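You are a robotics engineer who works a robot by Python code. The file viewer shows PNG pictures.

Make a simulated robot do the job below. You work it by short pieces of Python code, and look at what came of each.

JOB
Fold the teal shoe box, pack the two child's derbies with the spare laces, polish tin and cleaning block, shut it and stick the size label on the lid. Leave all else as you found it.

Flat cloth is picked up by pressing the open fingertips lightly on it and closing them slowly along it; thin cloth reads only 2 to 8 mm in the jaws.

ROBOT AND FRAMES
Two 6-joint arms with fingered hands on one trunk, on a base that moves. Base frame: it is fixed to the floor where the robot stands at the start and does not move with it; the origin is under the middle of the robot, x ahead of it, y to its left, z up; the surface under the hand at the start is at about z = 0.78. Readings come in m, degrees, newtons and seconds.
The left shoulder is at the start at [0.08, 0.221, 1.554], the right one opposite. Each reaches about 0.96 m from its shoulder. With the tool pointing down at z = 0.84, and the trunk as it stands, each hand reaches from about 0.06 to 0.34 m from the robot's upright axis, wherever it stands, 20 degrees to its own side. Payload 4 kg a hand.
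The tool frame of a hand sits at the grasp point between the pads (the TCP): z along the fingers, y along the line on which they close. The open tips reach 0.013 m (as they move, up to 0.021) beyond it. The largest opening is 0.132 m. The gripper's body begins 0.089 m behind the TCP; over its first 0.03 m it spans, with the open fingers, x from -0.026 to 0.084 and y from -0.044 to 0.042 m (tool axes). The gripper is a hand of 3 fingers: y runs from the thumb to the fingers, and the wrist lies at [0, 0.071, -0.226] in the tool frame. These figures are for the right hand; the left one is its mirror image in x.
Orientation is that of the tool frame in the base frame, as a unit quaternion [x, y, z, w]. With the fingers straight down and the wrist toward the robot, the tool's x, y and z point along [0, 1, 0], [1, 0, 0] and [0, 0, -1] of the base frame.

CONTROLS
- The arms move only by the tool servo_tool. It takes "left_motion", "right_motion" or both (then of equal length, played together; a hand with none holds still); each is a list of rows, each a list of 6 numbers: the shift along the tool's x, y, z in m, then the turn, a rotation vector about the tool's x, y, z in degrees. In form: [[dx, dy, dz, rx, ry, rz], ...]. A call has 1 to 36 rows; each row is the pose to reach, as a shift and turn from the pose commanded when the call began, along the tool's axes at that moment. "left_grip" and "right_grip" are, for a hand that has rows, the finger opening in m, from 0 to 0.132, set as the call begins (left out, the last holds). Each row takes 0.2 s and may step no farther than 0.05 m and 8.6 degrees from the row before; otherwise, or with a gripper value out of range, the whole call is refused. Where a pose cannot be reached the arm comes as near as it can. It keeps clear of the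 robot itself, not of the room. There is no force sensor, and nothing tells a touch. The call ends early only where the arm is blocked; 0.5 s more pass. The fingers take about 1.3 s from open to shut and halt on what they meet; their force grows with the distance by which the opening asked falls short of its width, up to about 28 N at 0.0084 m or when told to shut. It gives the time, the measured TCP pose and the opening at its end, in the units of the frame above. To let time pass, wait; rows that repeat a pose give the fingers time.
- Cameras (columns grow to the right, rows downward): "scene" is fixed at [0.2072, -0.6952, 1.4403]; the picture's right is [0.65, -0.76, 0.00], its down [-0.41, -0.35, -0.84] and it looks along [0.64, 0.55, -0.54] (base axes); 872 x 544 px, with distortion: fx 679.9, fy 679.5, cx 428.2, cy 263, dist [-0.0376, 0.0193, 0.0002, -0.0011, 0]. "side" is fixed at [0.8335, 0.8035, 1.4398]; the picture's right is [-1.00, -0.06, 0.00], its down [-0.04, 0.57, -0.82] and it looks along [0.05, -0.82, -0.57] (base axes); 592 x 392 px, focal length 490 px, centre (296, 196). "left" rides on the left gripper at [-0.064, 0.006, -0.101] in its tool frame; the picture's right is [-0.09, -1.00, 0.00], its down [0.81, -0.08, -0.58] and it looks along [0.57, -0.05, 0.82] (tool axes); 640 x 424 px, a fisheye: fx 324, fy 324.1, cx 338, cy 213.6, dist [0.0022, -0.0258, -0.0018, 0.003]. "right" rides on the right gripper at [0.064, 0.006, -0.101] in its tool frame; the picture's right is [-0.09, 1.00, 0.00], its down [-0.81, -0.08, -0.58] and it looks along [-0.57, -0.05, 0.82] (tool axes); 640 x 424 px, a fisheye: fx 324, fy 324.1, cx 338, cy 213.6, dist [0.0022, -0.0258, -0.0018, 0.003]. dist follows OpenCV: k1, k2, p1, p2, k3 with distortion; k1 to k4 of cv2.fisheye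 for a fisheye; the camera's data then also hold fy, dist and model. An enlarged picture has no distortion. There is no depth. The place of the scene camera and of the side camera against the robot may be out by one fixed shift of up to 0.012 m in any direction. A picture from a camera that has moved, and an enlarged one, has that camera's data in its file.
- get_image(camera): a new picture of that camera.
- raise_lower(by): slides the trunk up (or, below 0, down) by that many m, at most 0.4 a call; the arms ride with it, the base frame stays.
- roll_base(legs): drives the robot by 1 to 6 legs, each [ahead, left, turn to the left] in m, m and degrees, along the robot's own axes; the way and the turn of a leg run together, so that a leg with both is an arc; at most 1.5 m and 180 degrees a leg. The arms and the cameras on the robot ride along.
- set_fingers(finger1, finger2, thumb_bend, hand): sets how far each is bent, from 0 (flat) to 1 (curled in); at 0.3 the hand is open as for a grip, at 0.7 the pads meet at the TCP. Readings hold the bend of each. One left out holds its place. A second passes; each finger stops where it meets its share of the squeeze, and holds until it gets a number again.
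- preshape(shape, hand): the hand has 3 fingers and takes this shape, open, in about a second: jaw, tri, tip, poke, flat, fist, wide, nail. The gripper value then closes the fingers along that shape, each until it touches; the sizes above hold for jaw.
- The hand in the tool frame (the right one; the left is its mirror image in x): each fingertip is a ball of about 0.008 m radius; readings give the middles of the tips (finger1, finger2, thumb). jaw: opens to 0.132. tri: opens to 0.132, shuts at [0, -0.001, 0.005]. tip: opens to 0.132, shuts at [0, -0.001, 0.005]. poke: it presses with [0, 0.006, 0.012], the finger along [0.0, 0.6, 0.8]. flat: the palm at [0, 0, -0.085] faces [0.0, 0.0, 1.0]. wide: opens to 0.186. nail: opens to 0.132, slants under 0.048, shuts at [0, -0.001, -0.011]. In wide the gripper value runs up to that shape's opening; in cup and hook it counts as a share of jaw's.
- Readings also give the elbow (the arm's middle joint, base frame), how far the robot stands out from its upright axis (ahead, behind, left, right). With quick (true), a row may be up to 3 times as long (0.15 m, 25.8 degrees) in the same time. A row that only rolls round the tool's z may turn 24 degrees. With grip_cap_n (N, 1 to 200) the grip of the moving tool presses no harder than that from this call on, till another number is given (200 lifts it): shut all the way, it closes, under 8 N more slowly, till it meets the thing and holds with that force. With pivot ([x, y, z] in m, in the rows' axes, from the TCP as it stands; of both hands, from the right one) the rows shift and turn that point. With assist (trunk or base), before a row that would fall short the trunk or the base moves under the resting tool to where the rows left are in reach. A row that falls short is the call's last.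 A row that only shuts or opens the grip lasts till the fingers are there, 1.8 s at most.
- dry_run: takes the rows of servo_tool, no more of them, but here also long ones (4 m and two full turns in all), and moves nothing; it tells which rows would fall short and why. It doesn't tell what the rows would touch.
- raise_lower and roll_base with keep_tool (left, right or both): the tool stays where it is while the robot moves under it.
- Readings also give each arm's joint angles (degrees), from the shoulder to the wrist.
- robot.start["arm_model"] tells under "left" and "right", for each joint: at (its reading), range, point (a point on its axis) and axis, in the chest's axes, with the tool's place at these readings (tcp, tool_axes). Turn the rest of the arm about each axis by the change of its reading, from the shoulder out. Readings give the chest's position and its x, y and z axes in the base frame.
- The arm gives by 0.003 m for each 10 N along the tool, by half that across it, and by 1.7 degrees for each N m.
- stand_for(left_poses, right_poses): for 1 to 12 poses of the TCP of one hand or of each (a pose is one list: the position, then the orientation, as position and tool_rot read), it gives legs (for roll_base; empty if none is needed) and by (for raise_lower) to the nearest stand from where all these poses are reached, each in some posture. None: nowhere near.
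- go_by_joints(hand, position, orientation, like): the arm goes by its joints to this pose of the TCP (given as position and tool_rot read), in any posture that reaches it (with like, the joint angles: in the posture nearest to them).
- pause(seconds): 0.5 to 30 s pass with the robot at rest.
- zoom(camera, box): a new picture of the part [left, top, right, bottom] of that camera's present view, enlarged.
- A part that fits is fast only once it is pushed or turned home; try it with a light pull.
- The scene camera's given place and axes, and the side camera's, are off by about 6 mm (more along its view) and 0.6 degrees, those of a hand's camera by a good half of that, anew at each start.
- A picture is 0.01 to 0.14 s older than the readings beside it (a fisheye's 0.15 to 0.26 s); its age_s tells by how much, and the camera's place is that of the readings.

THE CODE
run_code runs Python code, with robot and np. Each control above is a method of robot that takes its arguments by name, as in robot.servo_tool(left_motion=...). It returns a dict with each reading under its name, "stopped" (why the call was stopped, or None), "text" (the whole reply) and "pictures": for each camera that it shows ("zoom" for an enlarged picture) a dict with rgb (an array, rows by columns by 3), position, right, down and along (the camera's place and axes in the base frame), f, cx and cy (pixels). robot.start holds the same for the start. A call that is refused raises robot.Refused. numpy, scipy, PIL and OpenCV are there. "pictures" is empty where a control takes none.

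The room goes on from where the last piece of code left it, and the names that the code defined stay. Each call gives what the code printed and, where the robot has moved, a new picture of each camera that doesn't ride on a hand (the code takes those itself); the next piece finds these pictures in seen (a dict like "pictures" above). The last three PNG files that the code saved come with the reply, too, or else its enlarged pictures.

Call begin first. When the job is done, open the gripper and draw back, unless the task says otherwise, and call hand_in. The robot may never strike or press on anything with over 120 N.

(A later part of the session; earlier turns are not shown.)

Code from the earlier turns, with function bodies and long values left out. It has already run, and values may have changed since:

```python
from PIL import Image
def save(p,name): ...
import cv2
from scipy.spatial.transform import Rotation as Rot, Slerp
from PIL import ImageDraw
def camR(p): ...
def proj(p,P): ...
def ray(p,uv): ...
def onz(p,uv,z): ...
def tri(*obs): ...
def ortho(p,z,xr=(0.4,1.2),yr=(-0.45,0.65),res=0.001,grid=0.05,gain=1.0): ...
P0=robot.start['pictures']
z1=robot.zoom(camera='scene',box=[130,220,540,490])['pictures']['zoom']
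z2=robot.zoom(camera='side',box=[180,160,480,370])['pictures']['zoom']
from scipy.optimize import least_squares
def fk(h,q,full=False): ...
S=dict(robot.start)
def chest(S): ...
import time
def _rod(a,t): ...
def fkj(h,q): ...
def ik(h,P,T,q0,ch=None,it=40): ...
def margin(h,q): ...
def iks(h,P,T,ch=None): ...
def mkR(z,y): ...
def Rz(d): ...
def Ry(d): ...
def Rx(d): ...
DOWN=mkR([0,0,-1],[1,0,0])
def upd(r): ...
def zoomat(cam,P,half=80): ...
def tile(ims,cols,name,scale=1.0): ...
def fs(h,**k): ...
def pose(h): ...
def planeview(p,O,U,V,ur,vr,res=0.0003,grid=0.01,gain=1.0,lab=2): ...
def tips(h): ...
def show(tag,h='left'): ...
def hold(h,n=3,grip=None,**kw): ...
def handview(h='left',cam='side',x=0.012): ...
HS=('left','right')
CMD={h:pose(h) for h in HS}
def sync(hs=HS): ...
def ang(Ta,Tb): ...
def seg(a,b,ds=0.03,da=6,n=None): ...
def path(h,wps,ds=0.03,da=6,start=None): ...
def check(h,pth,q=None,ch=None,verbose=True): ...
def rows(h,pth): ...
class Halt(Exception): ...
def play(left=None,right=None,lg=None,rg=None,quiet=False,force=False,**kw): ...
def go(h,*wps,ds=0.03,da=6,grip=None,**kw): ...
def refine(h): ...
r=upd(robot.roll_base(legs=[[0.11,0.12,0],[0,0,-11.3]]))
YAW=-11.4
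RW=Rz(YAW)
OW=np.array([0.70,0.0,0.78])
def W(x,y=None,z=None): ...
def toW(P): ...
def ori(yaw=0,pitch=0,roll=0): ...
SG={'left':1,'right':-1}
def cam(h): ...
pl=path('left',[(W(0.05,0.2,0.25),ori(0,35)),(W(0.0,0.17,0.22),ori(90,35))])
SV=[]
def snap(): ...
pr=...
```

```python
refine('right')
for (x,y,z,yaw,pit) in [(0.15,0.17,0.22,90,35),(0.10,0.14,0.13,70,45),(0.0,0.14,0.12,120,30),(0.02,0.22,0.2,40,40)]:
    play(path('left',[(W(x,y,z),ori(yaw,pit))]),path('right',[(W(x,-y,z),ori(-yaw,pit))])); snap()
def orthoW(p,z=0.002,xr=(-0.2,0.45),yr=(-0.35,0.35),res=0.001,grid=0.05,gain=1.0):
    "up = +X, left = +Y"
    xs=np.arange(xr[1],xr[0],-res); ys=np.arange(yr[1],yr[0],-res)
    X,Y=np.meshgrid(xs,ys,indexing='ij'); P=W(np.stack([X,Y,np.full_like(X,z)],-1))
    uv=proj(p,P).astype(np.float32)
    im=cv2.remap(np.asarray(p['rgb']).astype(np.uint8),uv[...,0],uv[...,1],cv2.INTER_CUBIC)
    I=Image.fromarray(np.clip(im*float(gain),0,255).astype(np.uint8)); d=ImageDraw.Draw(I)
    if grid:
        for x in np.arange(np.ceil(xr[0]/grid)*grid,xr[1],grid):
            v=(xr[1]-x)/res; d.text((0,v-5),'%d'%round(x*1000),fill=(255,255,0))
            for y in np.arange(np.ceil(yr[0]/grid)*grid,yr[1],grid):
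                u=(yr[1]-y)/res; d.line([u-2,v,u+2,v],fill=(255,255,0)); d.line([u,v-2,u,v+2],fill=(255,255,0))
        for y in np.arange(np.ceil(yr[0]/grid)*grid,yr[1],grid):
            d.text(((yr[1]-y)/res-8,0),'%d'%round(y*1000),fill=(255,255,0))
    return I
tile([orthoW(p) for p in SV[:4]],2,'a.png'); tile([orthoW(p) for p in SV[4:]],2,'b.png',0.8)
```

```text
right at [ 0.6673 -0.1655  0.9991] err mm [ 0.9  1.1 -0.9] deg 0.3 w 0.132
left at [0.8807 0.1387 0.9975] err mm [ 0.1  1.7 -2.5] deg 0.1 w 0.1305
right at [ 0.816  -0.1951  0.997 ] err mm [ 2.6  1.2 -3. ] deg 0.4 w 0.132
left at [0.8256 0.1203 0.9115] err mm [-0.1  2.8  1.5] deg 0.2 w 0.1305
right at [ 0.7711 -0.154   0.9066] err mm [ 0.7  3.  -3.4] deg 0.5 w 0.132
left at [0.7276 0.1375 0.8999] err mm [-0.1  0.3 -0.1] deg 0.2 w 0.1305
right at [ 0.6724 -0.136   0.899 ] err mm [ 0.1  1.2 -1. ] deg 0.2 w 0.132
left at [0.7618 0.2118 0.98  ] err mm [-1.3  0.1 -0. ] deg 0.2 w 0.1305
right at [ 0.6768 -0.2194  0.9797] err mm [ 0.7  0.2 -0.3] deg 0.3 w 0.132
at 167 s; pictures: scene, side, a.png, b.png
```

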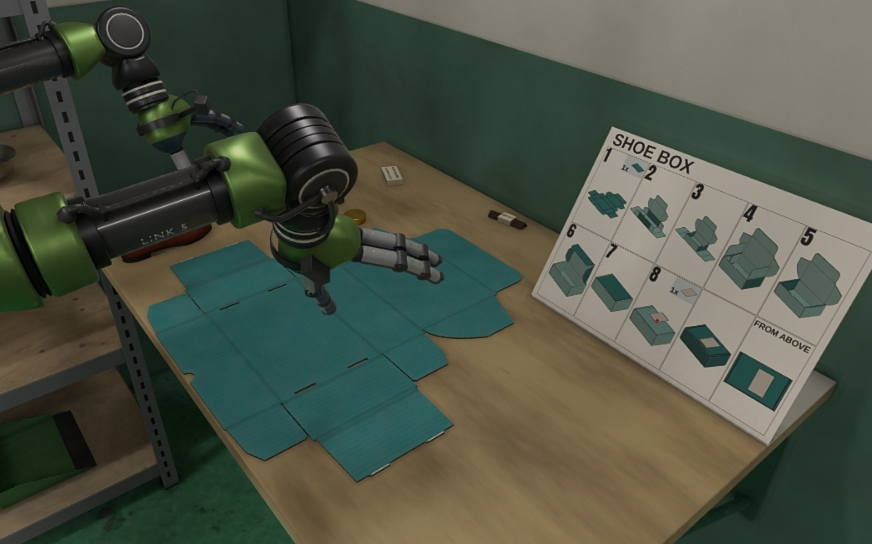

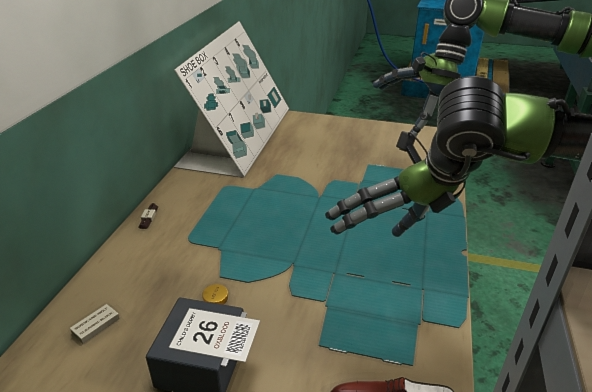

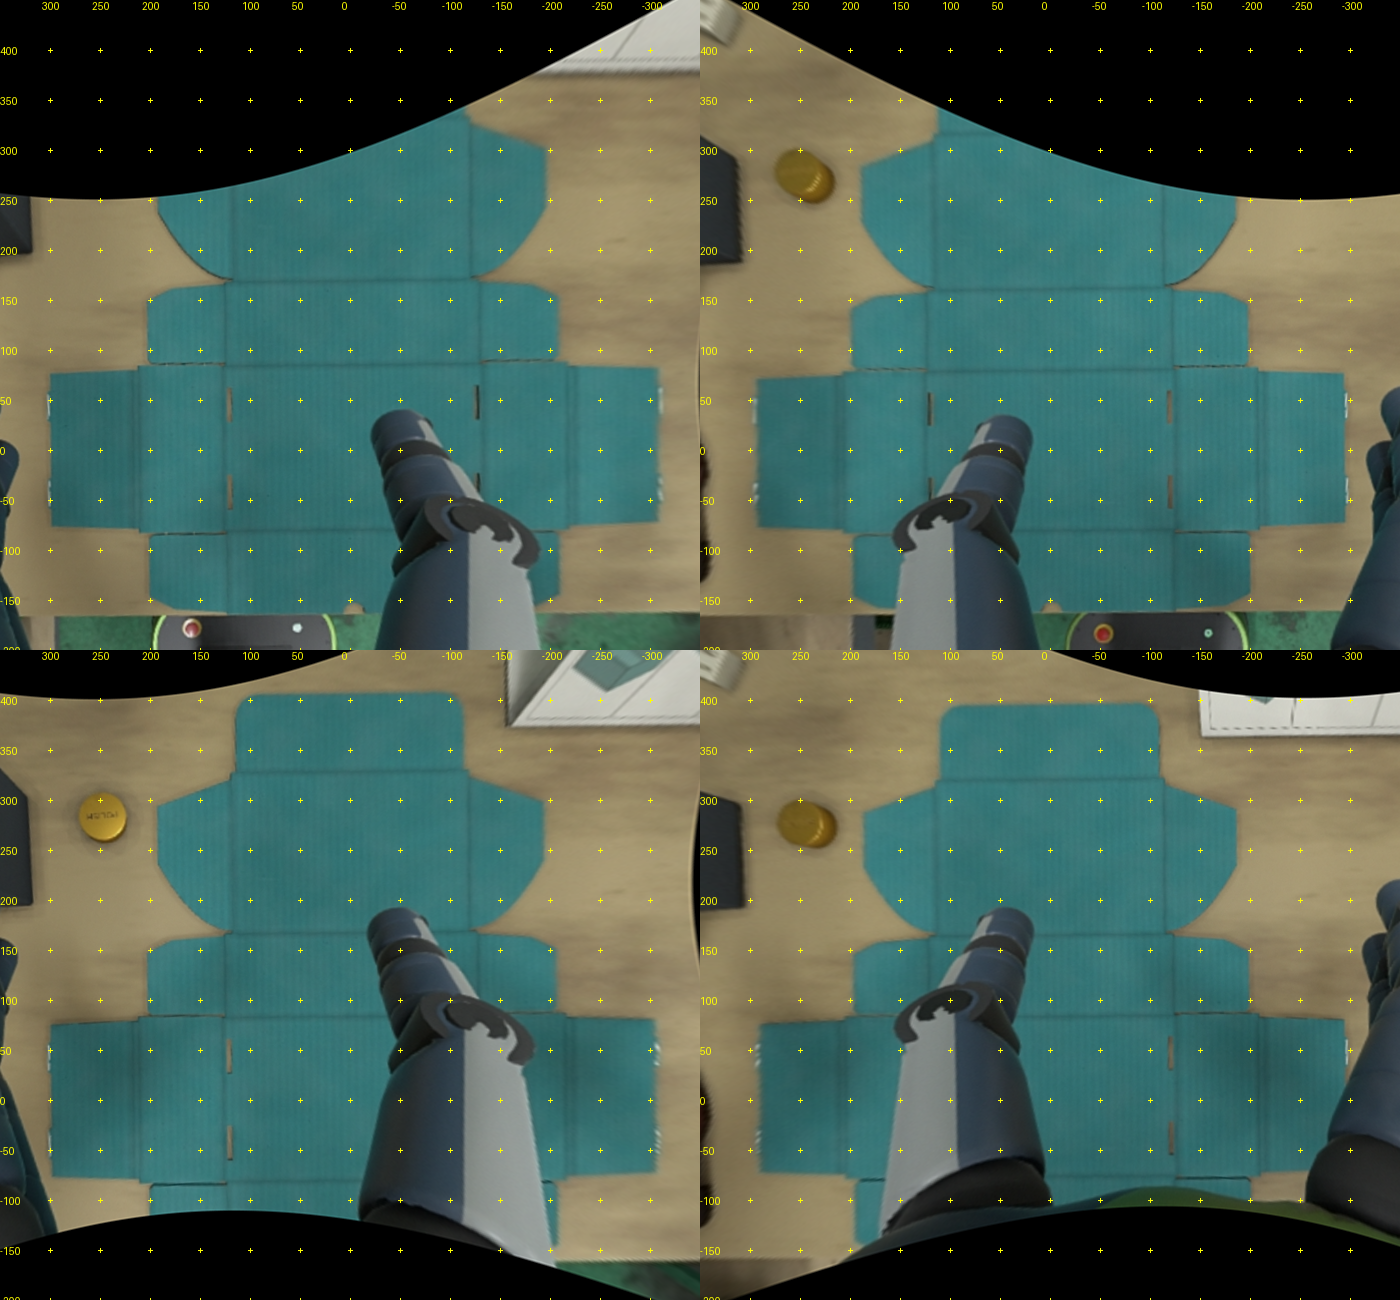

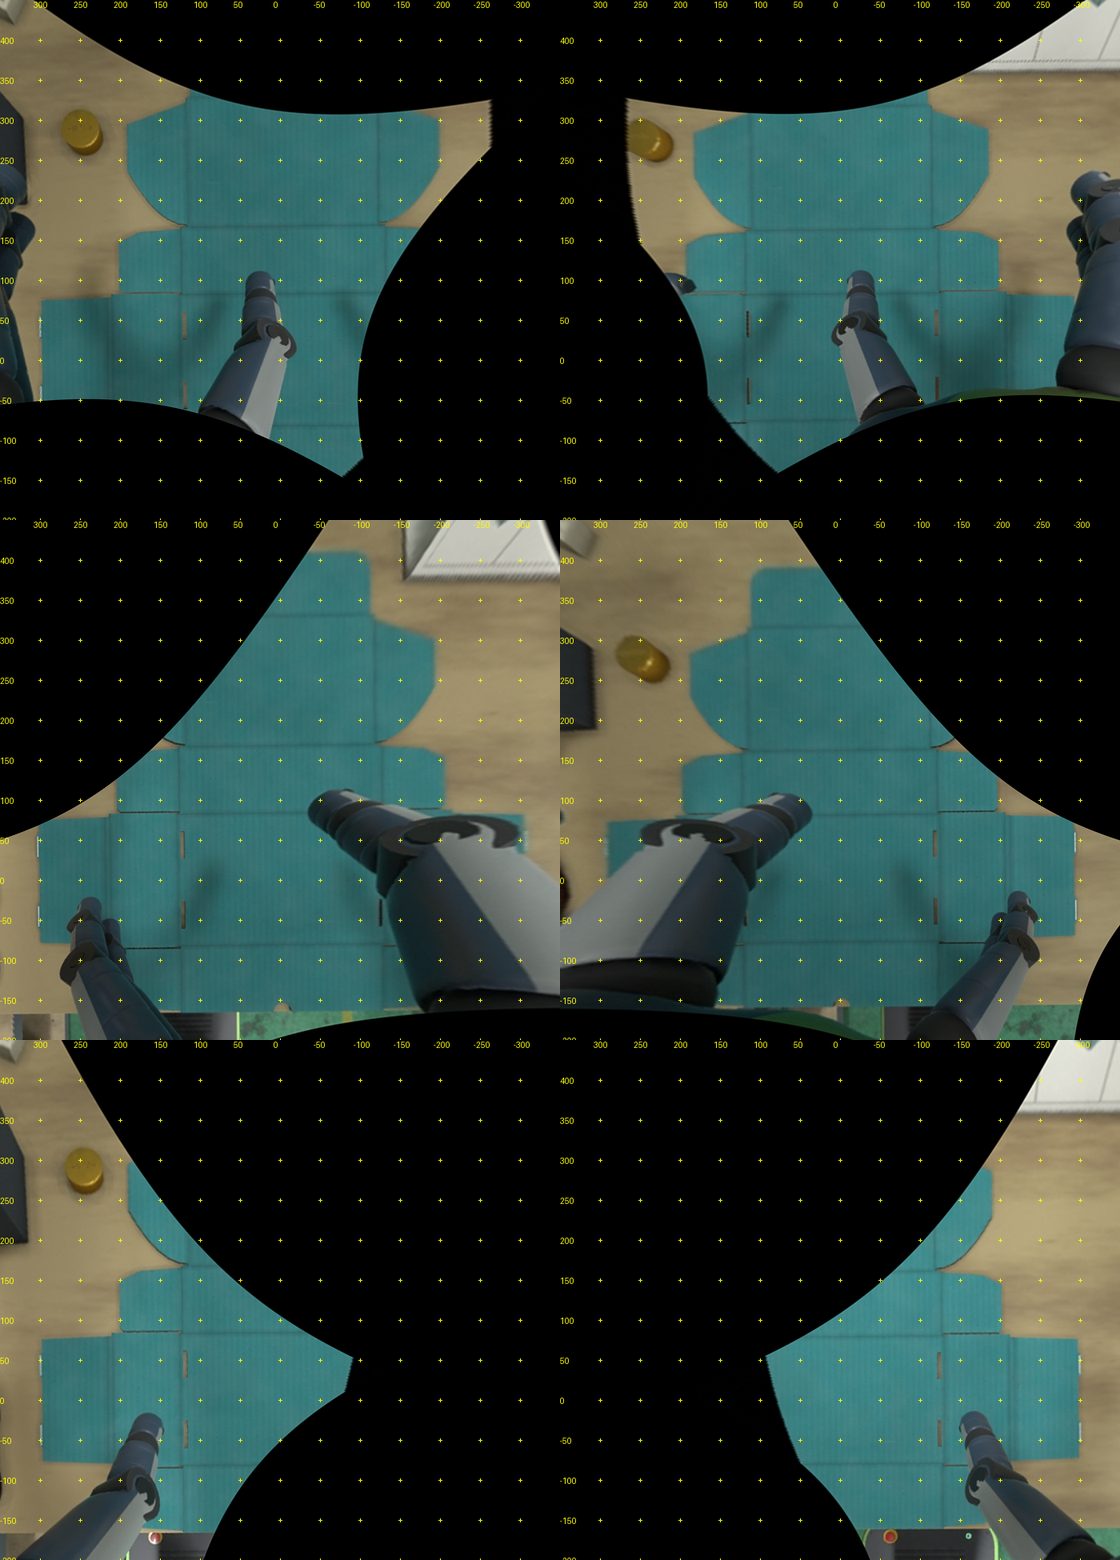

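```python
z1['h']='scene'; z2['h']='side'
sc=dict(P0['scene']); sc['h']='scene'
views=SV+[z1,z2,sc]
F0=np.array([(78,297),(-74,297),(80,-300),(-72,-300),(85,203),(-82,200),(87,-203),(-80,-203),(167,130),(168,-130),(292,190),(295,-190),(322,113),(324,-115),(398,103),(400,-103),(-148,198),(-148,-203),(150,198),(152,-200),(45,121),(-42,121),(47,-123),(-40,-123)],float)/1000
def teal(rgb):
    r=rgb.astype(np.float32); s=r.sum(-1)+20
    return np.clip(((r[...,1]+r[...,2])/2-r[...,0])/s*6,0,1)
def patch(p,c,z,half,res=0.0005):
    t=np.arange(-half,half+1e-9,res); X,Y=np.meshgrid(c[0]+t,c[1]+t,indexing='ij')
    uv=proj(p,W(np.stack([X,Y,np.full_like(X,z)],-1))).astype(np.float32); H,Wd=p['rgb'].shape[:2]
    if uv[...,0].min()<0 or uv[...,1].min()<0 or uv[...,0].max()>Wd-1 or uv[...,1].max()>H-1: return None
    return cv2.GaussianBlur(cv2.remap(teal(np.asarray(p['rgb'])),uv[...,0],uv[...,1],cv2.INTER_LINEAR),(0,0),2)
OBS=[]
for j,c in enumerate(F0):
    best=None
    for ref in (z2,z1):
        tp=patch(ref,c,0.002,0.022)
        if tp is None: continue
        o=[]
        for i,p in enumerate(views):
            im=patch(p,c,0.002,0.036)
            if im is None: continue
            m=cv2.matchTemplate(im,tp,cv2.TM_CCOEFF_NORMED); _,mx,_,loc=cv2.minMaxLoc(m)
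            if mx>(0.96 if j<20 else 0.8) and 0<loc[0]<m.shape[1]-1 and 0<loc[1]<m.shape[0]-1:
                d=np.array([loc[1],loc[0]])*0.0005-0.014
                o.append((i,j,proj(p,W(c[0]+d[0],c[1]+d[1],0.002))))
        if best is None or len(o)>len(best): best=o
    if best and len(best)>2: OBS+=best
print(len(OBS),np.bincount([o[0] for o in OBS]))
CAL={k:np.zeros(6) for k in('left','right','scene','side')}
def corr(p,h=None,cal=None):
    h=h or p['h']; v=(cal or CAL)[h]; q=dict(p); R=camR(p)
    R2=Rot.from_rotvec(v[3:]).as_matrix()@R
    q['position']=np.asarray(p['position'])+R.T@v[:3]; q['right'],q['down'],q['along']=R2; q['h']=h
    return q
keys=list(CAL)
def unpack(x): return {k:x[6*i:6*i+6] for i,k in enumerate(keys)},x[24],x[25:25+2*len(F0)].reshape(-1,2)
def res(x):
    cal,z,F=unpack(x); cv=[corr(p,cal=cal) for p in views]; r=[]
    for i,j,uv in OBS:
        P=W(F[j,0],F[j,1],z); p=cv[i]; d=np.linalg.norm(P-p['position'])
        r+=list((proj(p,P)-uv)/p['f']*d/0.0008)
    for k in keys:
        r+=list(cal[k][:3]/(0.003 if k in HS else 0.01))+list(cal[k][3:]/np.radians(0.4 if k in HS else 0.6))
    r+=list((F-F0).ravel()/0.05)
    return np.array(r)
x0=np.r_[np.zeros(24),0.002,F0.ravel()]
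sol=least_squares(res,x0,loss='soft_l1',x_scale=0.001)
cal,ZT,F=unpack(sol.x); print('z',ZT,'rms mm',np.sqrt(np.mean(sol.fun[:2*len(OBS)]**2))*0.8)
for k in keys: print(k,cal[k][:3]*1000,np.degrees(cal[k][3:]))
CAL=cal
```

```text
165 [18 17 17 16  6  8  9  8  5  6 16 19 20]
z 0.0027869562625426124 rms mm 0.42564757145269505
left [0.3311 0.5765 1.0726] [ 0.3019  0.1718 -0.1883]
right [ 3.9172  2.0482 -8.6478] [-0.1116  0.1396 -0.2369]
scene [-2.9452  1.8676  3.8125] [-0.0496 -0.1863  0.4927]
side [-6.1924  2.7922  2.5456] [-0.1245 -0.2155  0.1608]
at 167 s; pictures: none, as the robot has not moved
```

```python
def cam(h): return corr(robot.get_image(camera=h)['pictures'][h],h)
PC={k:corr(P0[k],k) for k in('scene','side')}
def zoomat(c,P,half=80):
    p=PC[c]; u,v=proj(p,np.array(P,float)); H,Wd=p['rgb'].shape[:2]; hw=half*Wd/H
    l=min(max(0,u-hw),Wd-2*hw); t=min(max(0,v-half),H-2*half)
    return corr(robot.zoom(camera=c,box=[int(l),int(t),int(l+2*hw),int(t+2*half)])['pictures']['zoom'],c)
za=zoomat('scene',W(0,-0.2,0),70); zb=zoomat('side',W(0.02,0.2,0),55); zc=zoomat('scene',W(0.27,-0.1,0),70)
orthoW(za,0.0028,(-0.18,0.18),(-0.32,-0.08),0.0004,0.01*2,1.8).save('a.png')
orthoW(zb,0.0028,(-0.18,0.18),(0.08,0.32),0.0004,0.02,1.4).save('b.png')
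orthoW(corr(SV[3]),0.0028,(0.14,0.42),(-0.22,0.22),0.0004,0.02,1.4).save('c.png')
```

```text
at 167 s; pictures: a.png, b.png, c.png
```

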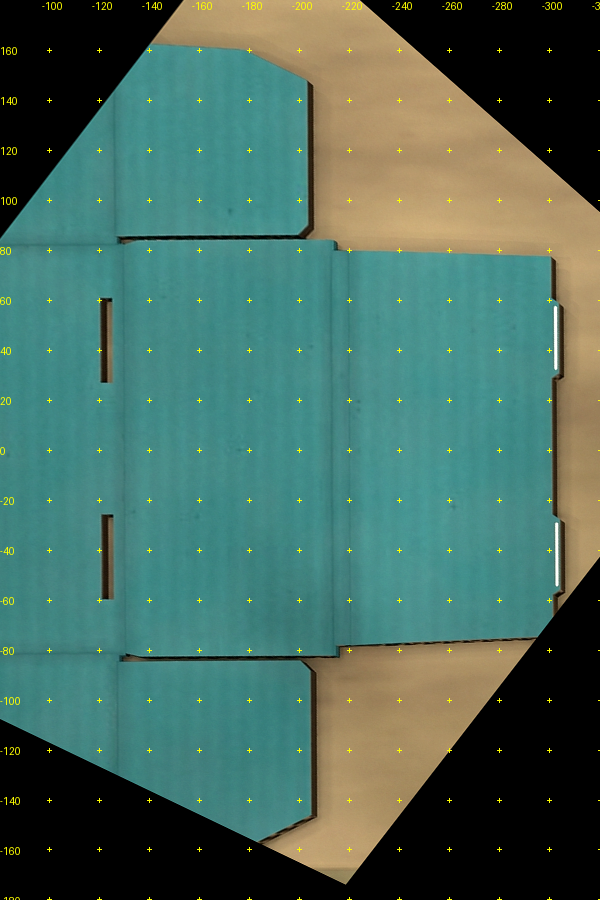

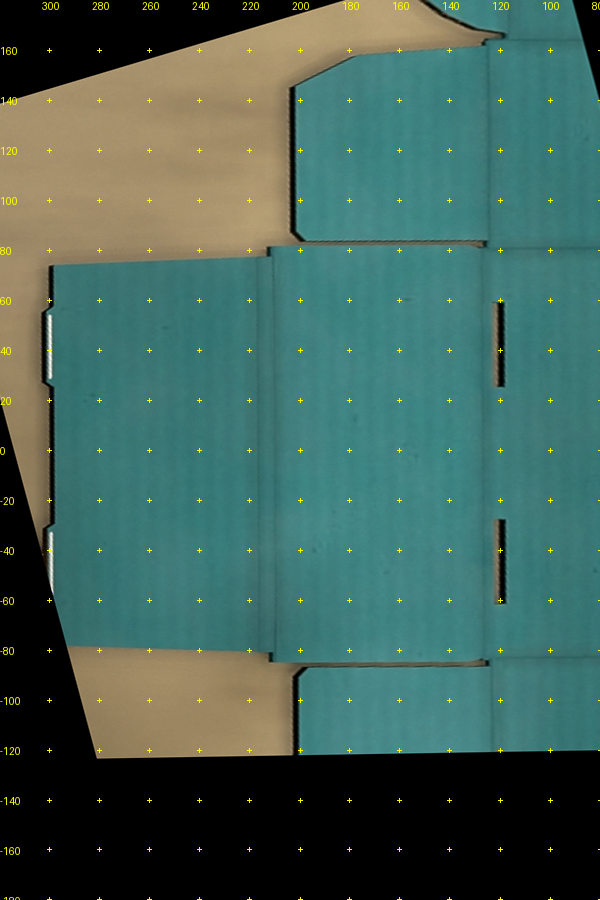

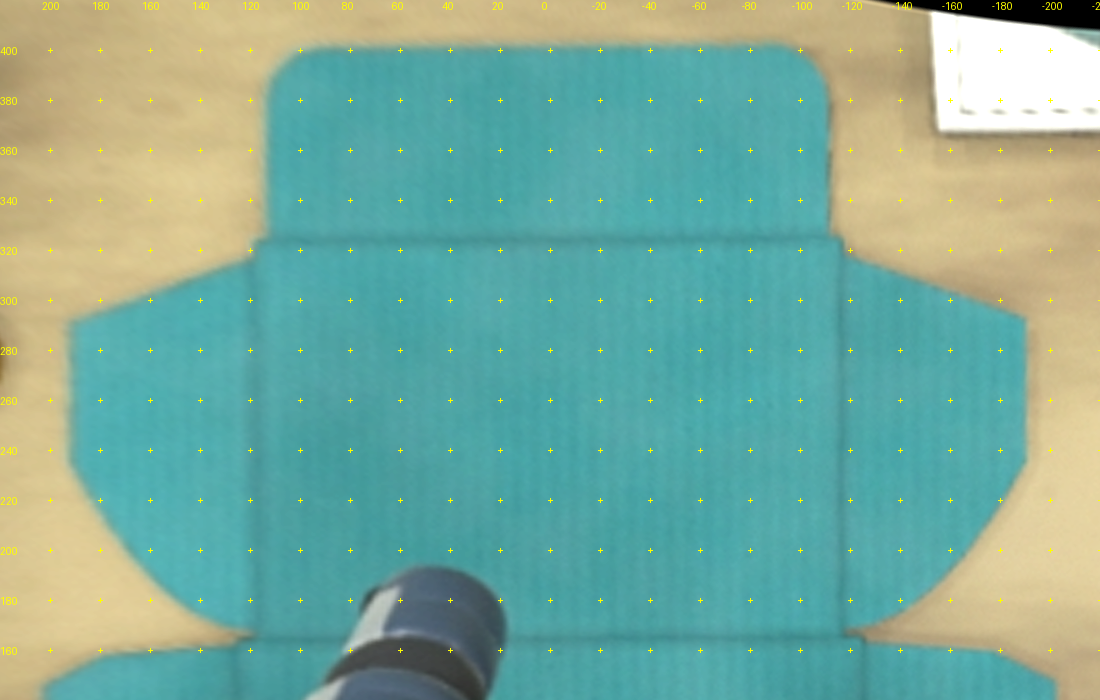

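```python
TH=0.0028
def _m(pts): return np.array(pts,float)/1000
PAN={}  # name:(parent, hinge point, outward dir, polygon in flat coords)
PAN['base']=(None,None,None,_m([(-82,-128),(-82,128),(82,128),(82,-128)]))
PAN['F']=('base',(-.082,0),(-1,0),_m([(-82,-125),(-82,125),(-164,125),(-164,10),(-154,0),(-164,-10),(-164,-125)]))
PAN['B']=('base',(.082,0),(1,0),_m([(82,-125),(82,125),(165,125),(165,-125)]))
PAN['lid']=('B',(.165,0),(1,0),_m([(165,-117),(165,117),(325,117),(325,-117)]))
PAN['tuck']=('lid',(.325,0),(1,0),_m([(325,-112),(325,112),(384,112),(396,107),(402,94),(402,-94),(396,-107),(384,-112)]))
for s,n in((1,'L'),(-1,'R')):
    PAN['eF'+n]=('F',(0,s*.125),(0,s),_m([(-85,s*125),(-85,s*199),(-89,s*203),(-147,s*203),(-159,s*178),(-162,s*125)]))
    PAN['eB'+n]=('B',(0,s*.125),(0,s),_m([(85,s*125),(85,s*199),(89,s*203),(147,s*203),(159,s*178),(162,s*125)]))
    PAN['o'+n]=('base',(0,s*.128),(0,s),_m([(-83.5,s*128),(-83.5,s*211.5),(83.5,s*211.5),(83.5,s*128)]))
    PAN['s'+n]=('o'+n,(0,s*.2115),(0,s),_m([(-79.5,s*211.5),(-79.5,s*218.5),(79.5,s*218.5),(79.5,s*211.5)]))
    PAN['i'+n]=('s'+n,(0,s*.2185),(0,s),_m([(-79.5,s*218.5),(-76,s*299.5),(76,s*299.5),(79.5,s*218.5)]))
    PAN['d'+n]=('lid',(0,s*.117),(0,s),_m([(168,s*117),(172,s*135),(183,s*152),(206,s*174),(235,s*191),(292,s*191),(317,s*117)]))
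BX=dict(x=0.0,y=-0.0015,yaw=0.3,**{k:0.0 for k in PAN if k!='base'})
def frames(b=None):
    b=b or BX; Fr={'base':(Rz(b['yaw'])@Ry(b.get('pitch',0)),np.array([b['x'],b['y'],TH/2+b.get('z',0)]))}
    for k,(par,hp,od,_) in PAN.items():
        if par is None: continue
        a=np.cross([od[0],od[1],0],[0,0,1.]); Rl=_rod(a,np.radians(b[k])); p=np.array([hp[0],hp[1],0]); R,t=Fr[par]
        Fr[k]=(R@Rl,t+R@(p-Rl@p))
    return Fr
def onpan(k,x,y,n=0,b=None):
    "W coords of flat point (x,y) of panel k, n along its inner normal"
    R,t=frames(b)[k]; return R@np.array([x,y,n])+t
def BW(x,y=None,z=None):
    v=np.array(x if y is None else [x,y,z],float); return W(v@Rz(BX['yaw']).T+np.array([BX['x'],BX['y'],0]))
def toB(P): return (toW(P)-np.array([BX['x'],BX['y'],0]))@Rz(BX['yaw'])
def overlay(p,b=None,gain=1.3,only=None,pts=None,scale=1):
    I=Image.fromarray(np.clip(np.asarray(p['rgb'])*float(gain),0,255).astype(np.uint8))
    if scale!=1: I=I.resize((int(I.width*scale),int(I.height*scale)),Image.BICUBIC)
    d=ImageDraw.Draw(I); Fr=frames(b)
    for k,v in PAN.items():
        if only is not None and k not in only: continue
        R,t=Fr[k]; Q=np.c_[v[3],np.zeros(len(v[3]))]@R.T+t
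        for i in range(len(Q)):
            L=np.linspace(Q[i],Q[(i+1)%len(Q)],max(2,int(np.linalg.norm(Q[i]-Q[(i+1)%len(Q)])/0.005))); uv=(proj(p,W(L))+0.5)*scale-0.5
            for u in uv:
                if u[0]>-1e3: d.ellipse([u[0]-.6,u[1]-.6,u[0]+.6,u[1]+.6],fill=(255,60,60))
    if pts is not None:
        for u in (proj(p,np.array(pts))+0.5)*scale-0.5: d.ellipse([u[0]-2,u[1]-2,u[0]+2,u[1]+2],outline=(255,255,0))
    return I
_fb=[0,.3,.4,.5,.58,.64,.7,.8,.9,1.0]
_fk=np.array([[(65,-52),(88,-29),(103,-13)],[(58,-45),(69,-14),(74,5)],[(59,-46),(62,-14),(58,5)],[(56,-44),(52,-12),(41,5)],[(49,-41),(40,-10),(28,5)],[(44,-39),(31,-9),(18,5)],[(38,-38),(22,-8),(8,5)],[(34,-37),(11,-14),(-8,-9)],[(31,-37),(2,-22),(-18,-25)],[(27,-37),(-7,-30),(-22,-44)]],float)
_tk=np.array([[(-65,-55),(-86,-33),(-104,-15)],[(-57,-47),(-66,-19),(-75,4)],[(-60,-50),(-59,-21),(-58,4)],[(-57,-48),(-49,-20),(-42,4)],[(-51,-44),(-40,-18),(-29,4)],[(-46,-42),(-32,-17),(-19,4)],[(-39,-41),(-23,-17),(-9,4)],[(-34,-40),(-13,-21),(5,-4)],[(-28,-40),(-4,-25),(18,-12)],[(-23,-40),(4,-33),(28,-27)]],float)
def _knots(K,b): return np.array([[np.interp(b,_fb,K[:,i,j]) for j in(0,1)] for i in range(3)])
def bend_of(g): return 0.7-0.4*g/0.132
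def tipsT(h,b):
    s=-SG[h]; f=[_knots(_fk,b[0])[2],_knots(_fk,b[1])[2],_knots(_tk,b[2])[2]]
    return np.array([[12*s,*f[0]],[-12*s,*f[1]],[0,*f[2]]])/1000
def spheres(h,b):
    s=-SG[h]; out=[]; nm=[]
    for x,K,bb,base,rr,n in((12*s,_fk,b[0],(31,-91),(10,9.5,9,8.3),'f1'),(-12*s,_fk,b[1],(31,-91),(10,9.5,9,8.3),'f2'),(0,_tk,b[2],(-27,-90),(12,11.5,10,8.6),'th')):
        k=np.vstack([base,_knots(K,bb)])
        for i in range(3):
            for t in np.linspace(0,1,7 if i==0 else 5)[(i>0):]:
                q=k[i]*(1-t)+k[i+1]*t; out.append((x,q[0],q[1],rr[i]*(1-t)+rr[i+1]*t)); nm.append(n+'.'+str(i+1)+('tip' if i==2 and t==1 else ''))
    for q,n in[((0,-14,-117,30),'body'),((0,14,-117,30),'body'),((0,5,-135,42),'body'),((0,26,-172,47),'flange'),((0,48,-199,45),'flange'),((0,71,-226,62),'wrist'),((s*68,6,-108,20),'cam'),((s*68,6,-130,18),'cam'),((s*45,6,-135,14),'cam'),((-s*40,10,-115,18),'clip')]:
        out.append(q); nm.append(n)
    return np.array(out,float)/1000,nm
def _dpoly(Q,poly):
    d=np.full(len(Q),1e9); ins=np.zeros(len(Q),bool)
    for i in range(len(poly)):
        a=poly[i]; b=poly[(i+1)%len(poly)]; t=np.clip((Q[:,:2]-a)@(b-a)/((b-a)@(b-a)),0,1)
        d=np.minimum(d,np.linalg.norm(Q[:,:2]-a-t[:,None]*(b-a),axis=1))
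        ins^=((a[1]>Q[:,1])!=(b[1]>Q[:,1]))&(Q[:,0]<(b[0]-a[0])*(Q[:,1]-a[1])/(b[1]-a[1]+1e-12)+a[0])
    d[ins]=0; return np.hypot(d,np.maximum(np.abs(Q[:,2])-TH/2,0))
XE=-0.165
def clear(h,ps,b,box=None,lim=0.012,skip=()):
    sp,nm=spheres(h,b); C=toW(ps[0]+sp[:,:3]@ps[1].T); r=sp[:,3]; out={}
    d=np.hypot(np.maximum(XE-C[:,0],0),np.maximum(C[:,2],0))-r; out['table']=d
    for k,(R,t) in frames(box).items(): out[k]=_dpoly((C-t)@R,PAN[k][3])-r
    return {k:(round(float(d.min())*1000),nm[int(d.argmin())]) for k,d in out.items() if d.min()<lim and k not in skip}
def handgap(pl,bl,pr,br):
    a,na=spheres('left',bl); c,nc=spheres('right',br); A=pl[0]+a[:,:3]@pl[1].T; Cc=pr[0]+c[:,:3]@pr[1].T
    D=np.linalg.norm(A[:,None]-Cc[None],axis=2)-a[:,3][:,None]-c[:,3][None]; i,j=np.unravel_index(D.argmin(),D.shape)
    return round(float(D.min())*1000),na[i],nc[j]
def tipsW(h):
    P,T=pose(h); return toW(P+tips(h)@T.T)
def at(tipT,Pw,T): return (np.asarray(Pw)-T@np.asarray(tipT),T)
def look(c=None,hs=95,hd=70,name='a.png',only=None,b=None):
    c=BW(0.03,0,0.05) if c is None else c
    a=zoomat('scene',c,hs); s=zoomat('side',c,hd); LK['scene']=a; LK['side']=s
    overlay(a,b,1.6,only).save(name); overlay(s,b,1.3,only,scale=1.47).save('b.png')
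LK={}
look(hs=130,hd=100)
for cz in(1.5,1.42,1.35):
    c,C=chest(S); ch=(np.array([c[0],c[1],cz]),C)
    for nm_,P,T in[('press',W(0,-0.15,0.02),ori(-100,10)),('press0',W(0,0,0.02),ori(-110,0)),('shovel',W(-0.2,-0.03,-0.02),ori(-90,65)),('push',W(-0.08,-0.03,0.06),ori(-90,45))]:
        print(cz,nm_,[(q.round().astype(int).tolist()) for q in iks('right',P,T,ch)[:2]])
```

```text
1.5 press [[0, 18, 0, 54, 45, -63, 79], [0, 18, 0, 54, -135, 63, -101]]
1.5 press0 [[-17, 30, 0, 37, 43, -49, 103], [-17, 30, 0, 37, -137, 49, -77]]
1.5 shovel [[-45, -13, 0, 57, 5, 27, 103]]
1.5 push [[-23, -8, 0, 83, 49, -31, 62], [-23, -8, 0, 83, -131, 30, -118]]
1.42 press [[0, 14, 0, 74, 41, -75, 90], [0, 14, 0, 74, -139, 75, -90]]
1.42 press0 [[-17, 23, 0, 62, 35, -63, 117], [-17, 23, 0, 62, -145, 63, -63]]
1.42 shovel [[-45, -23, 0, 83, 12, 11, 95]]
1.42 push [[-23, -11, 0, 100, 36, -41, 78], [-23, -11, 0, 100, -144, 41, -102]]
1.35 press [[0, 14, 0, 86, 40, -84, 98], [0, 14, 0, 86, -140, 84, -82]]
1.35 press0 [[-17, 22, 0, 75, 32, -74, 124], [-17, 22, 0, 76, -148, 74, -56]]
1.35 shovel [[-45, -28, 0, 99, 88, 2, 19], [-45, -28, 0, 99, 91, 2, 16]]
1.35 push [[-23, -11, 0, 112, 30, -50, 87], [-23, -11, 0, 112, -150, 50, -93]]
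at 167 s; pictures: a.png, b.png
```

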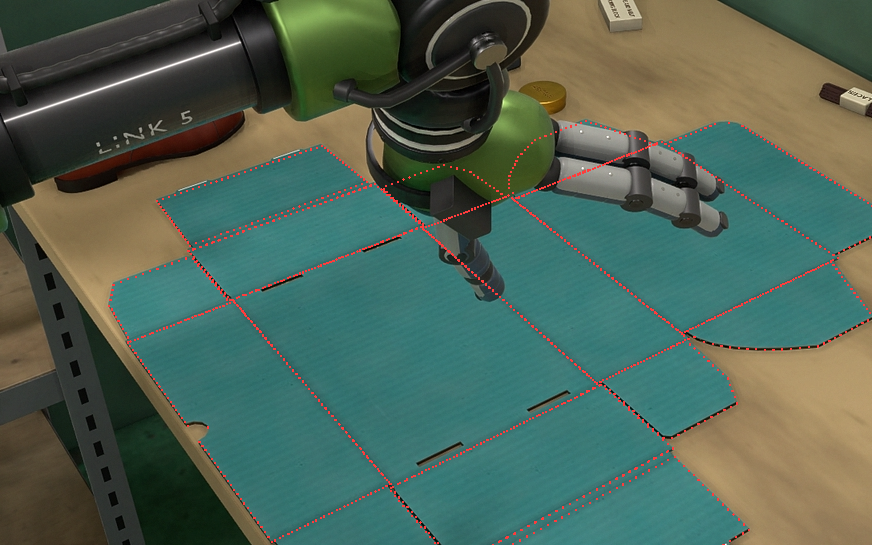

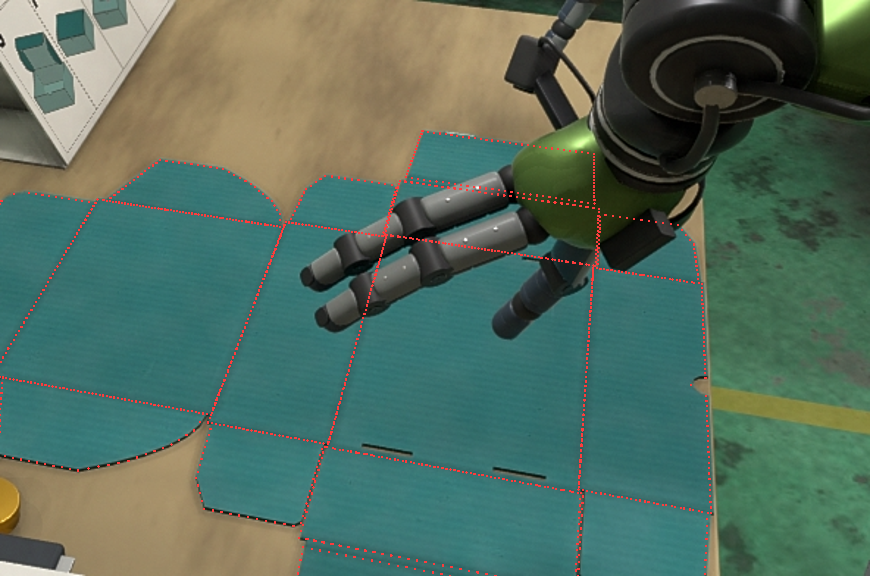

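```python
play(path('left',[(W(0.0,0.15,0.15),ori(100,10))]),path('right',[(W(0.0,-0.15,0.15),ori(-100,10))]))
r=upd(robot.raise_lower(by=-0.13,keep_tool='both')); print(r['stopped'],S['chest position']); sync()
play(path('left',[(W(0.0,0.14,0.04),ori(100,0))]),path('right',[(W(0.0,-0.14,0.04),ori(-100,0))]))
for h in HS: refine(h)
for z in (0.022,0.018,0.016,0.0145,0.013):
    play(path('left',[(W(0.0,0.14,z),None)],ds=0.01),path('right',[(W(0.0,-0.14,z),None)],ds=0.01),quiet=True)
    print(z,[ (round(toW(pose(h)[0])[2]*1000,1),(tipsW(h)[:,2]*1000).round(1).tolist(),S[h+'_width']) for h in HS])
```

```text
left at [0.7294 0.1476 0.9284] err mm [-0.2  0.6 -1.6] deg 0.2 w 0.1305
right at [ 0.6705 -0.1451  0.9298] err mm [ 0.1  1.9 -0.2] deg 0.4 w 0.132
None [0.1141, 0.1184, 1.4252]
left at [0.7273 0.1369 0.8169] err mm [-0.4 -0.3 -3.1] deg 0.2 w 0.1305
right at [ 0.6744 -0.1369  0.8191] err mm [ 2.1  0.3 -0.9] deg 0.4 w 0.132
left at [0.7287 0.1374 0.8194] err mm [ 1.   0.2 -0.6] deg 0.2 w 0.1305
right at [ 0.6717 -0.1365  0.821 ] err mm [-0.6  0.7  1. ] deg 0.2 w 0.132
0.022 [(np.float64(23.0), [18.5, 18.0, 18.4], 0.1305), (np.float64(21.8), [16.3, 16.6, 17.6], 0.132)]
0.018 [(np.float64(18.2), [13.7, 13.2, 13.6], 0.1305), (np.float64(17.3), [11.8, 12.1, 13.1], 0.132)]
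0.016 [(np.float64(17.9), [13.4, 12.9, 13.3], 0.1305), (np.float64(14.1), [8.6, 8.9, 9.9], 0.132)]
0.0145 [(np.float64(16.2), [11.7, 11.2, 11.6], 0.1305), (np.float64(13.6), [8.3, 8.5, 9.3], 0.132)]
0.013 [(np.float64(15.3), [10.8, 10.1, 11.6], 0.1314), (np.float64(15.5), [10.2, 10.4, 11.2], 0.132)]
at 180 s; pictures: scene, side
```

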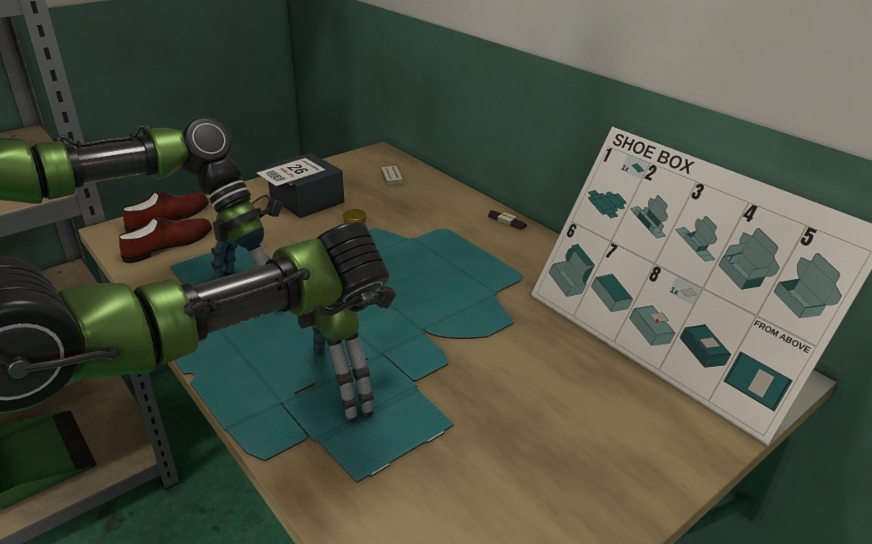

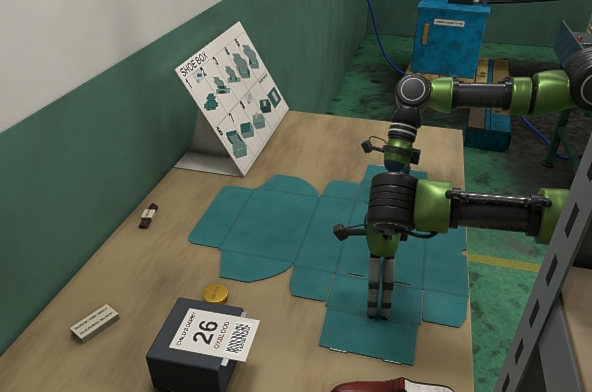

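```python
play(path('left',[(W(0.0,0.14,0.012),None),(W(-0.04,0.14,0.012),None)],ds=0.008),path('right',[(W(0.0,-0.14,0.012),None),(W(-0.04,-0.14,0.012),None)],ds=0.008))
print([(tipsW(h)*1000).round(1) for h in HS])
play(path('left',[(W(-0.04,0.14,0.05),None)],ds=0.015),path('right',[(W(-0.04,-0.14,0.05),None)],ds=0.015))
BX['x']=-0.04
look(hs=130,hd=100)
```

```text
left at [0.6922 0.1457 0.7939] err mm [3.7 0.6 1.9] deg 0.6 w 0.1303
right at [ 0.6344 -0.1282  0.795 ] err mm [1.3 1.1 3. ] deg 0.3 w 0.1321
[array([[-36.4, 215. ,   8.8],
       [-60.7, 213.2,   9. ],
       [-24.2,  66.8,   9.1]]), array([[ -40.3, -215.1,    9.4],
       [ -64.7, -210.6,   10.2],
       [ -25.7,  -65.1,   10.8]])]
left at [0.6903 0.1465 0.8302] err mm [1.8 1.4 0.2] deg 0.4 w 0.1318
right at [ 0.6323 -0.1298  0.8289] err mm [-0.8 -0.5 -1.1] deg 0.1 w 0.1312
at 183 s; pictures: scene, side, a.png, b.png
```

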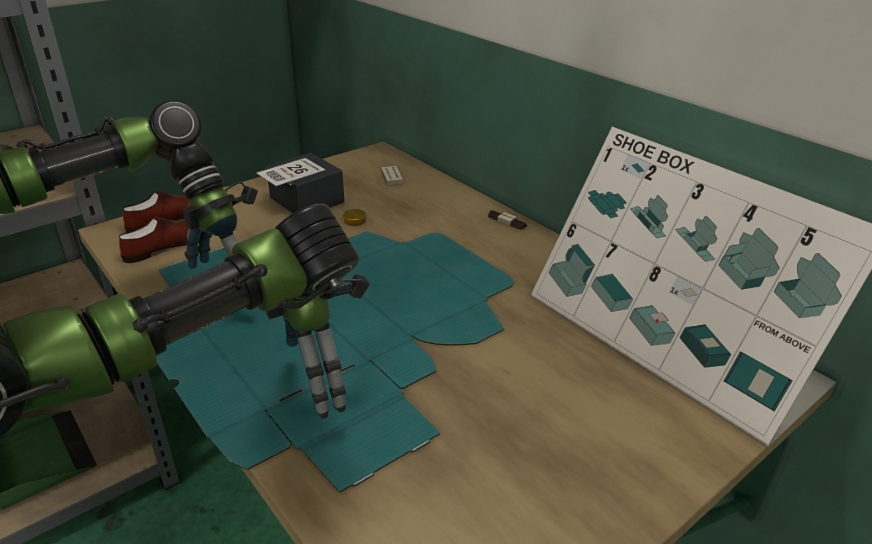

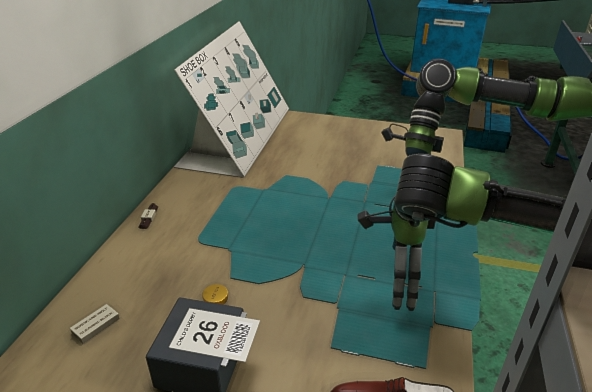

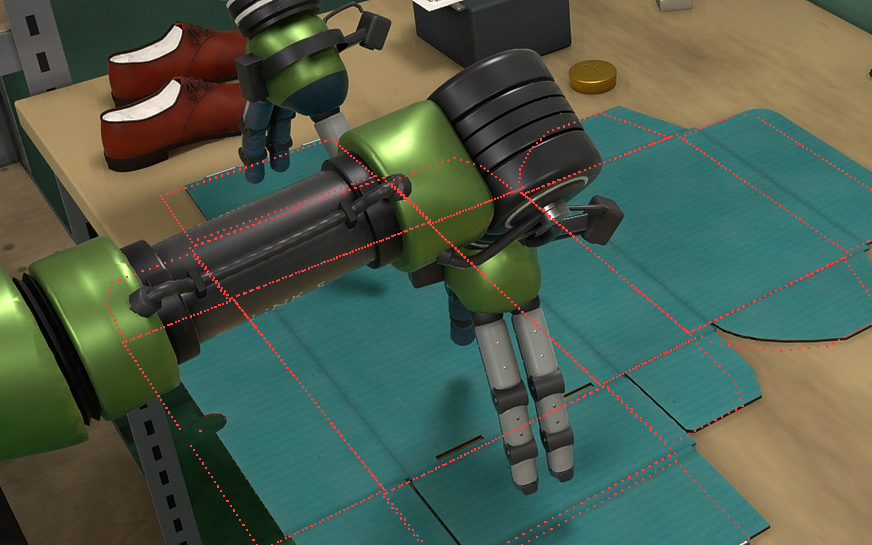

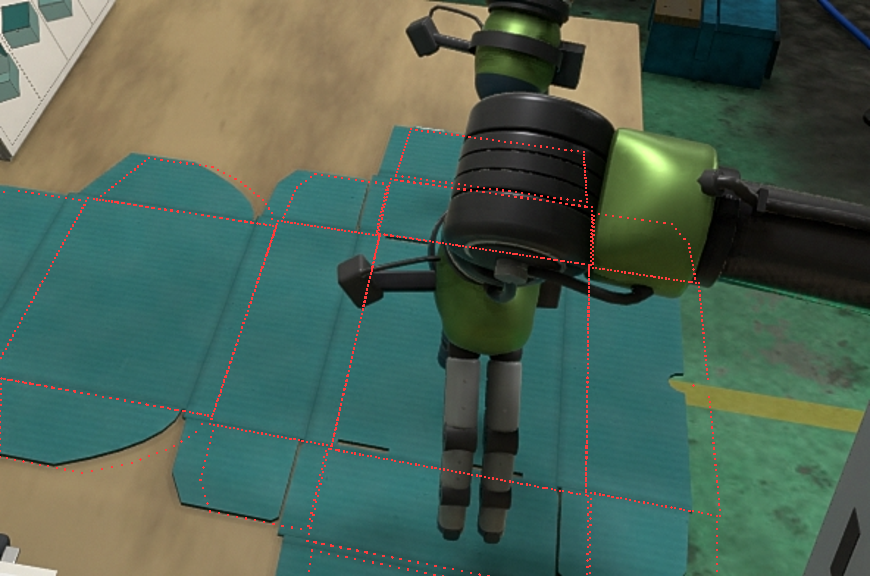

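```python
from scipy.ndimage import distance_transform_edt as edt, map_coordinates
def masks(p):
    rgb=np.asarray(p['rgb']).astype(np.float32); rgb=cv2.GaussianBlur(rgb,(0,0),0.7); R_,G_,B_=rgb[...,0],rgb[...,1],rgb[...,2]; s=R_+G_+B_+8
    tl=((G_-R_)/s>0.085)&((B_-R_)/s>0.085)&(np.abs(B_-G_)/s<0.055)
    tb=((R_-B_)/s>0.06)&((R_-G_)/s>0.02)&((R_-G_)/s<0.14)&(s>120)
    return tl,tb
def edgepts(b,only=None,step=0.006):
    Fr=frames(b); out=[]
    for k,v in PAN.items():
        if only is not None and k not in only: continue
        R,t=Fr[k]; Q=v[3]
        for i in range(len(Q)):
            n=max(1,int(np.linalg.norm(Q[i]-Q[(i+1)%len(Q)])/step)); s=(np.arange(n)+.5)/n
            L=Q[i]+s[:,None]*(Q[(i+1)%len(Q)]-Q[i]); out.append(np.c_[L,np.zeros(n)]@R.T+t)
    return np.vstack(out)
def render(p,b,n=0.0):
    H,Wd=p['rgb'].shape[:2]; M=np.zeros((H,Wd),np.uint8); Fr=frames(b)
    for k,v in PAN.items():
        R,t=Fr[k]; Q=v[3]; L=np.vstack([np.linspace(Q[i],Q[(i+1)%len(Q)],6)[:-1] for i in range(len(Q))])
        side=np.sign((toW(p['position'])-t)@R[:,2])
        uv=proj(p,W(np.c_[L,np.full(len(L),side*TH/2)]@R.T+t)); uv=uv[uv[:,0]>-5e3]
        if len(uv)>2: cv2.fillPoly(M,[np.clip(uv*16,-1e6,1e6).astype(np.int32)],1,shift=4)
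    return M>0
def silfit(ps,keys,b=None,it=7,verbose=True):
    b=dict(b or BX); ms=[masks(p) for p in ps]
    def cost(b):
        c=0
        for p,(tl,tb) in zip(ps,ms):
            M=render(p,b); w=(np.linalg.norm(W(b['x'],b['y'],0)-p['position'])/p['f']*1000)**2
            c+=w*((M&tb).sum()+(~M&tl).sum())
        return c
    st={k:(0.008 if k in('x','y','z') else 2 if k in('yaw','pitch') else 8) for k in keys}; c=cost(b)
    for i in range(it):
        for rep in range(6):
            imp=False
            for k in keys:
                for s in(1,-1):
                    b2=dict(b); b2[k]+=s*st[k]; c2=cost(b2)
                    if c2<c: b,c,imp=b2,c2,True; break
            if not imp: break
        st={k:v/2 for k,v in st.items()}
    if verbose: print('fit',{k:round(b[k],4) for k in keys},'cost',round(c))
    return b
def ptfit(obs,keys,b=None):
    "obs: (picture,(u,v),panel,(x,y) flat in mm)"
    b=dict(b or BX); sc_=np.array([0.001 if k in('x','y','z') else 1 for k in keys])
    def f(x):
        b2=dict(b); b2.update(zip(keys,x*sc_)); return np.concatenate([proj(p,W(onpan(k,q[0]/1000,q[1]/1000,0,b2)))-np.array(uv) for p,uv,k,q in obs])
    s=least_squares(f,np.array([b[k] for k in keys])/sc_); b.update(zip(keys,(s.x*sc_).tolist())); print({k:round(b[k],4) for k in keys},'res px',s.fun.round(1)); return b
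def draw(b=None,only=None):
    overlay(LK['scene'],b,1.6,only).save('a.png'); overlay(LK['side'],b,1.3,only,scale=1.47).save('b.png')
t0=time.time(); BX=silfit([LK['scene'],LK['side']],['x','y','yaw']); draw(); print(time.time()-t0)
tile([Image.fromarray((np.dstack([m[0],m[1],m[0]])*255).astype(np.uint8)) for m in(masks(LK['scene']),masks(LK['side']),masks(cam('left')))],3,'c.png',0.5)
```

```text
fit {'x': -0.0227, 'y': -0.0013, 'yaw': -0.0125} cost 5221
1.7626206874847412
at 183 s; pictures: a.png, b.png, c.png
```

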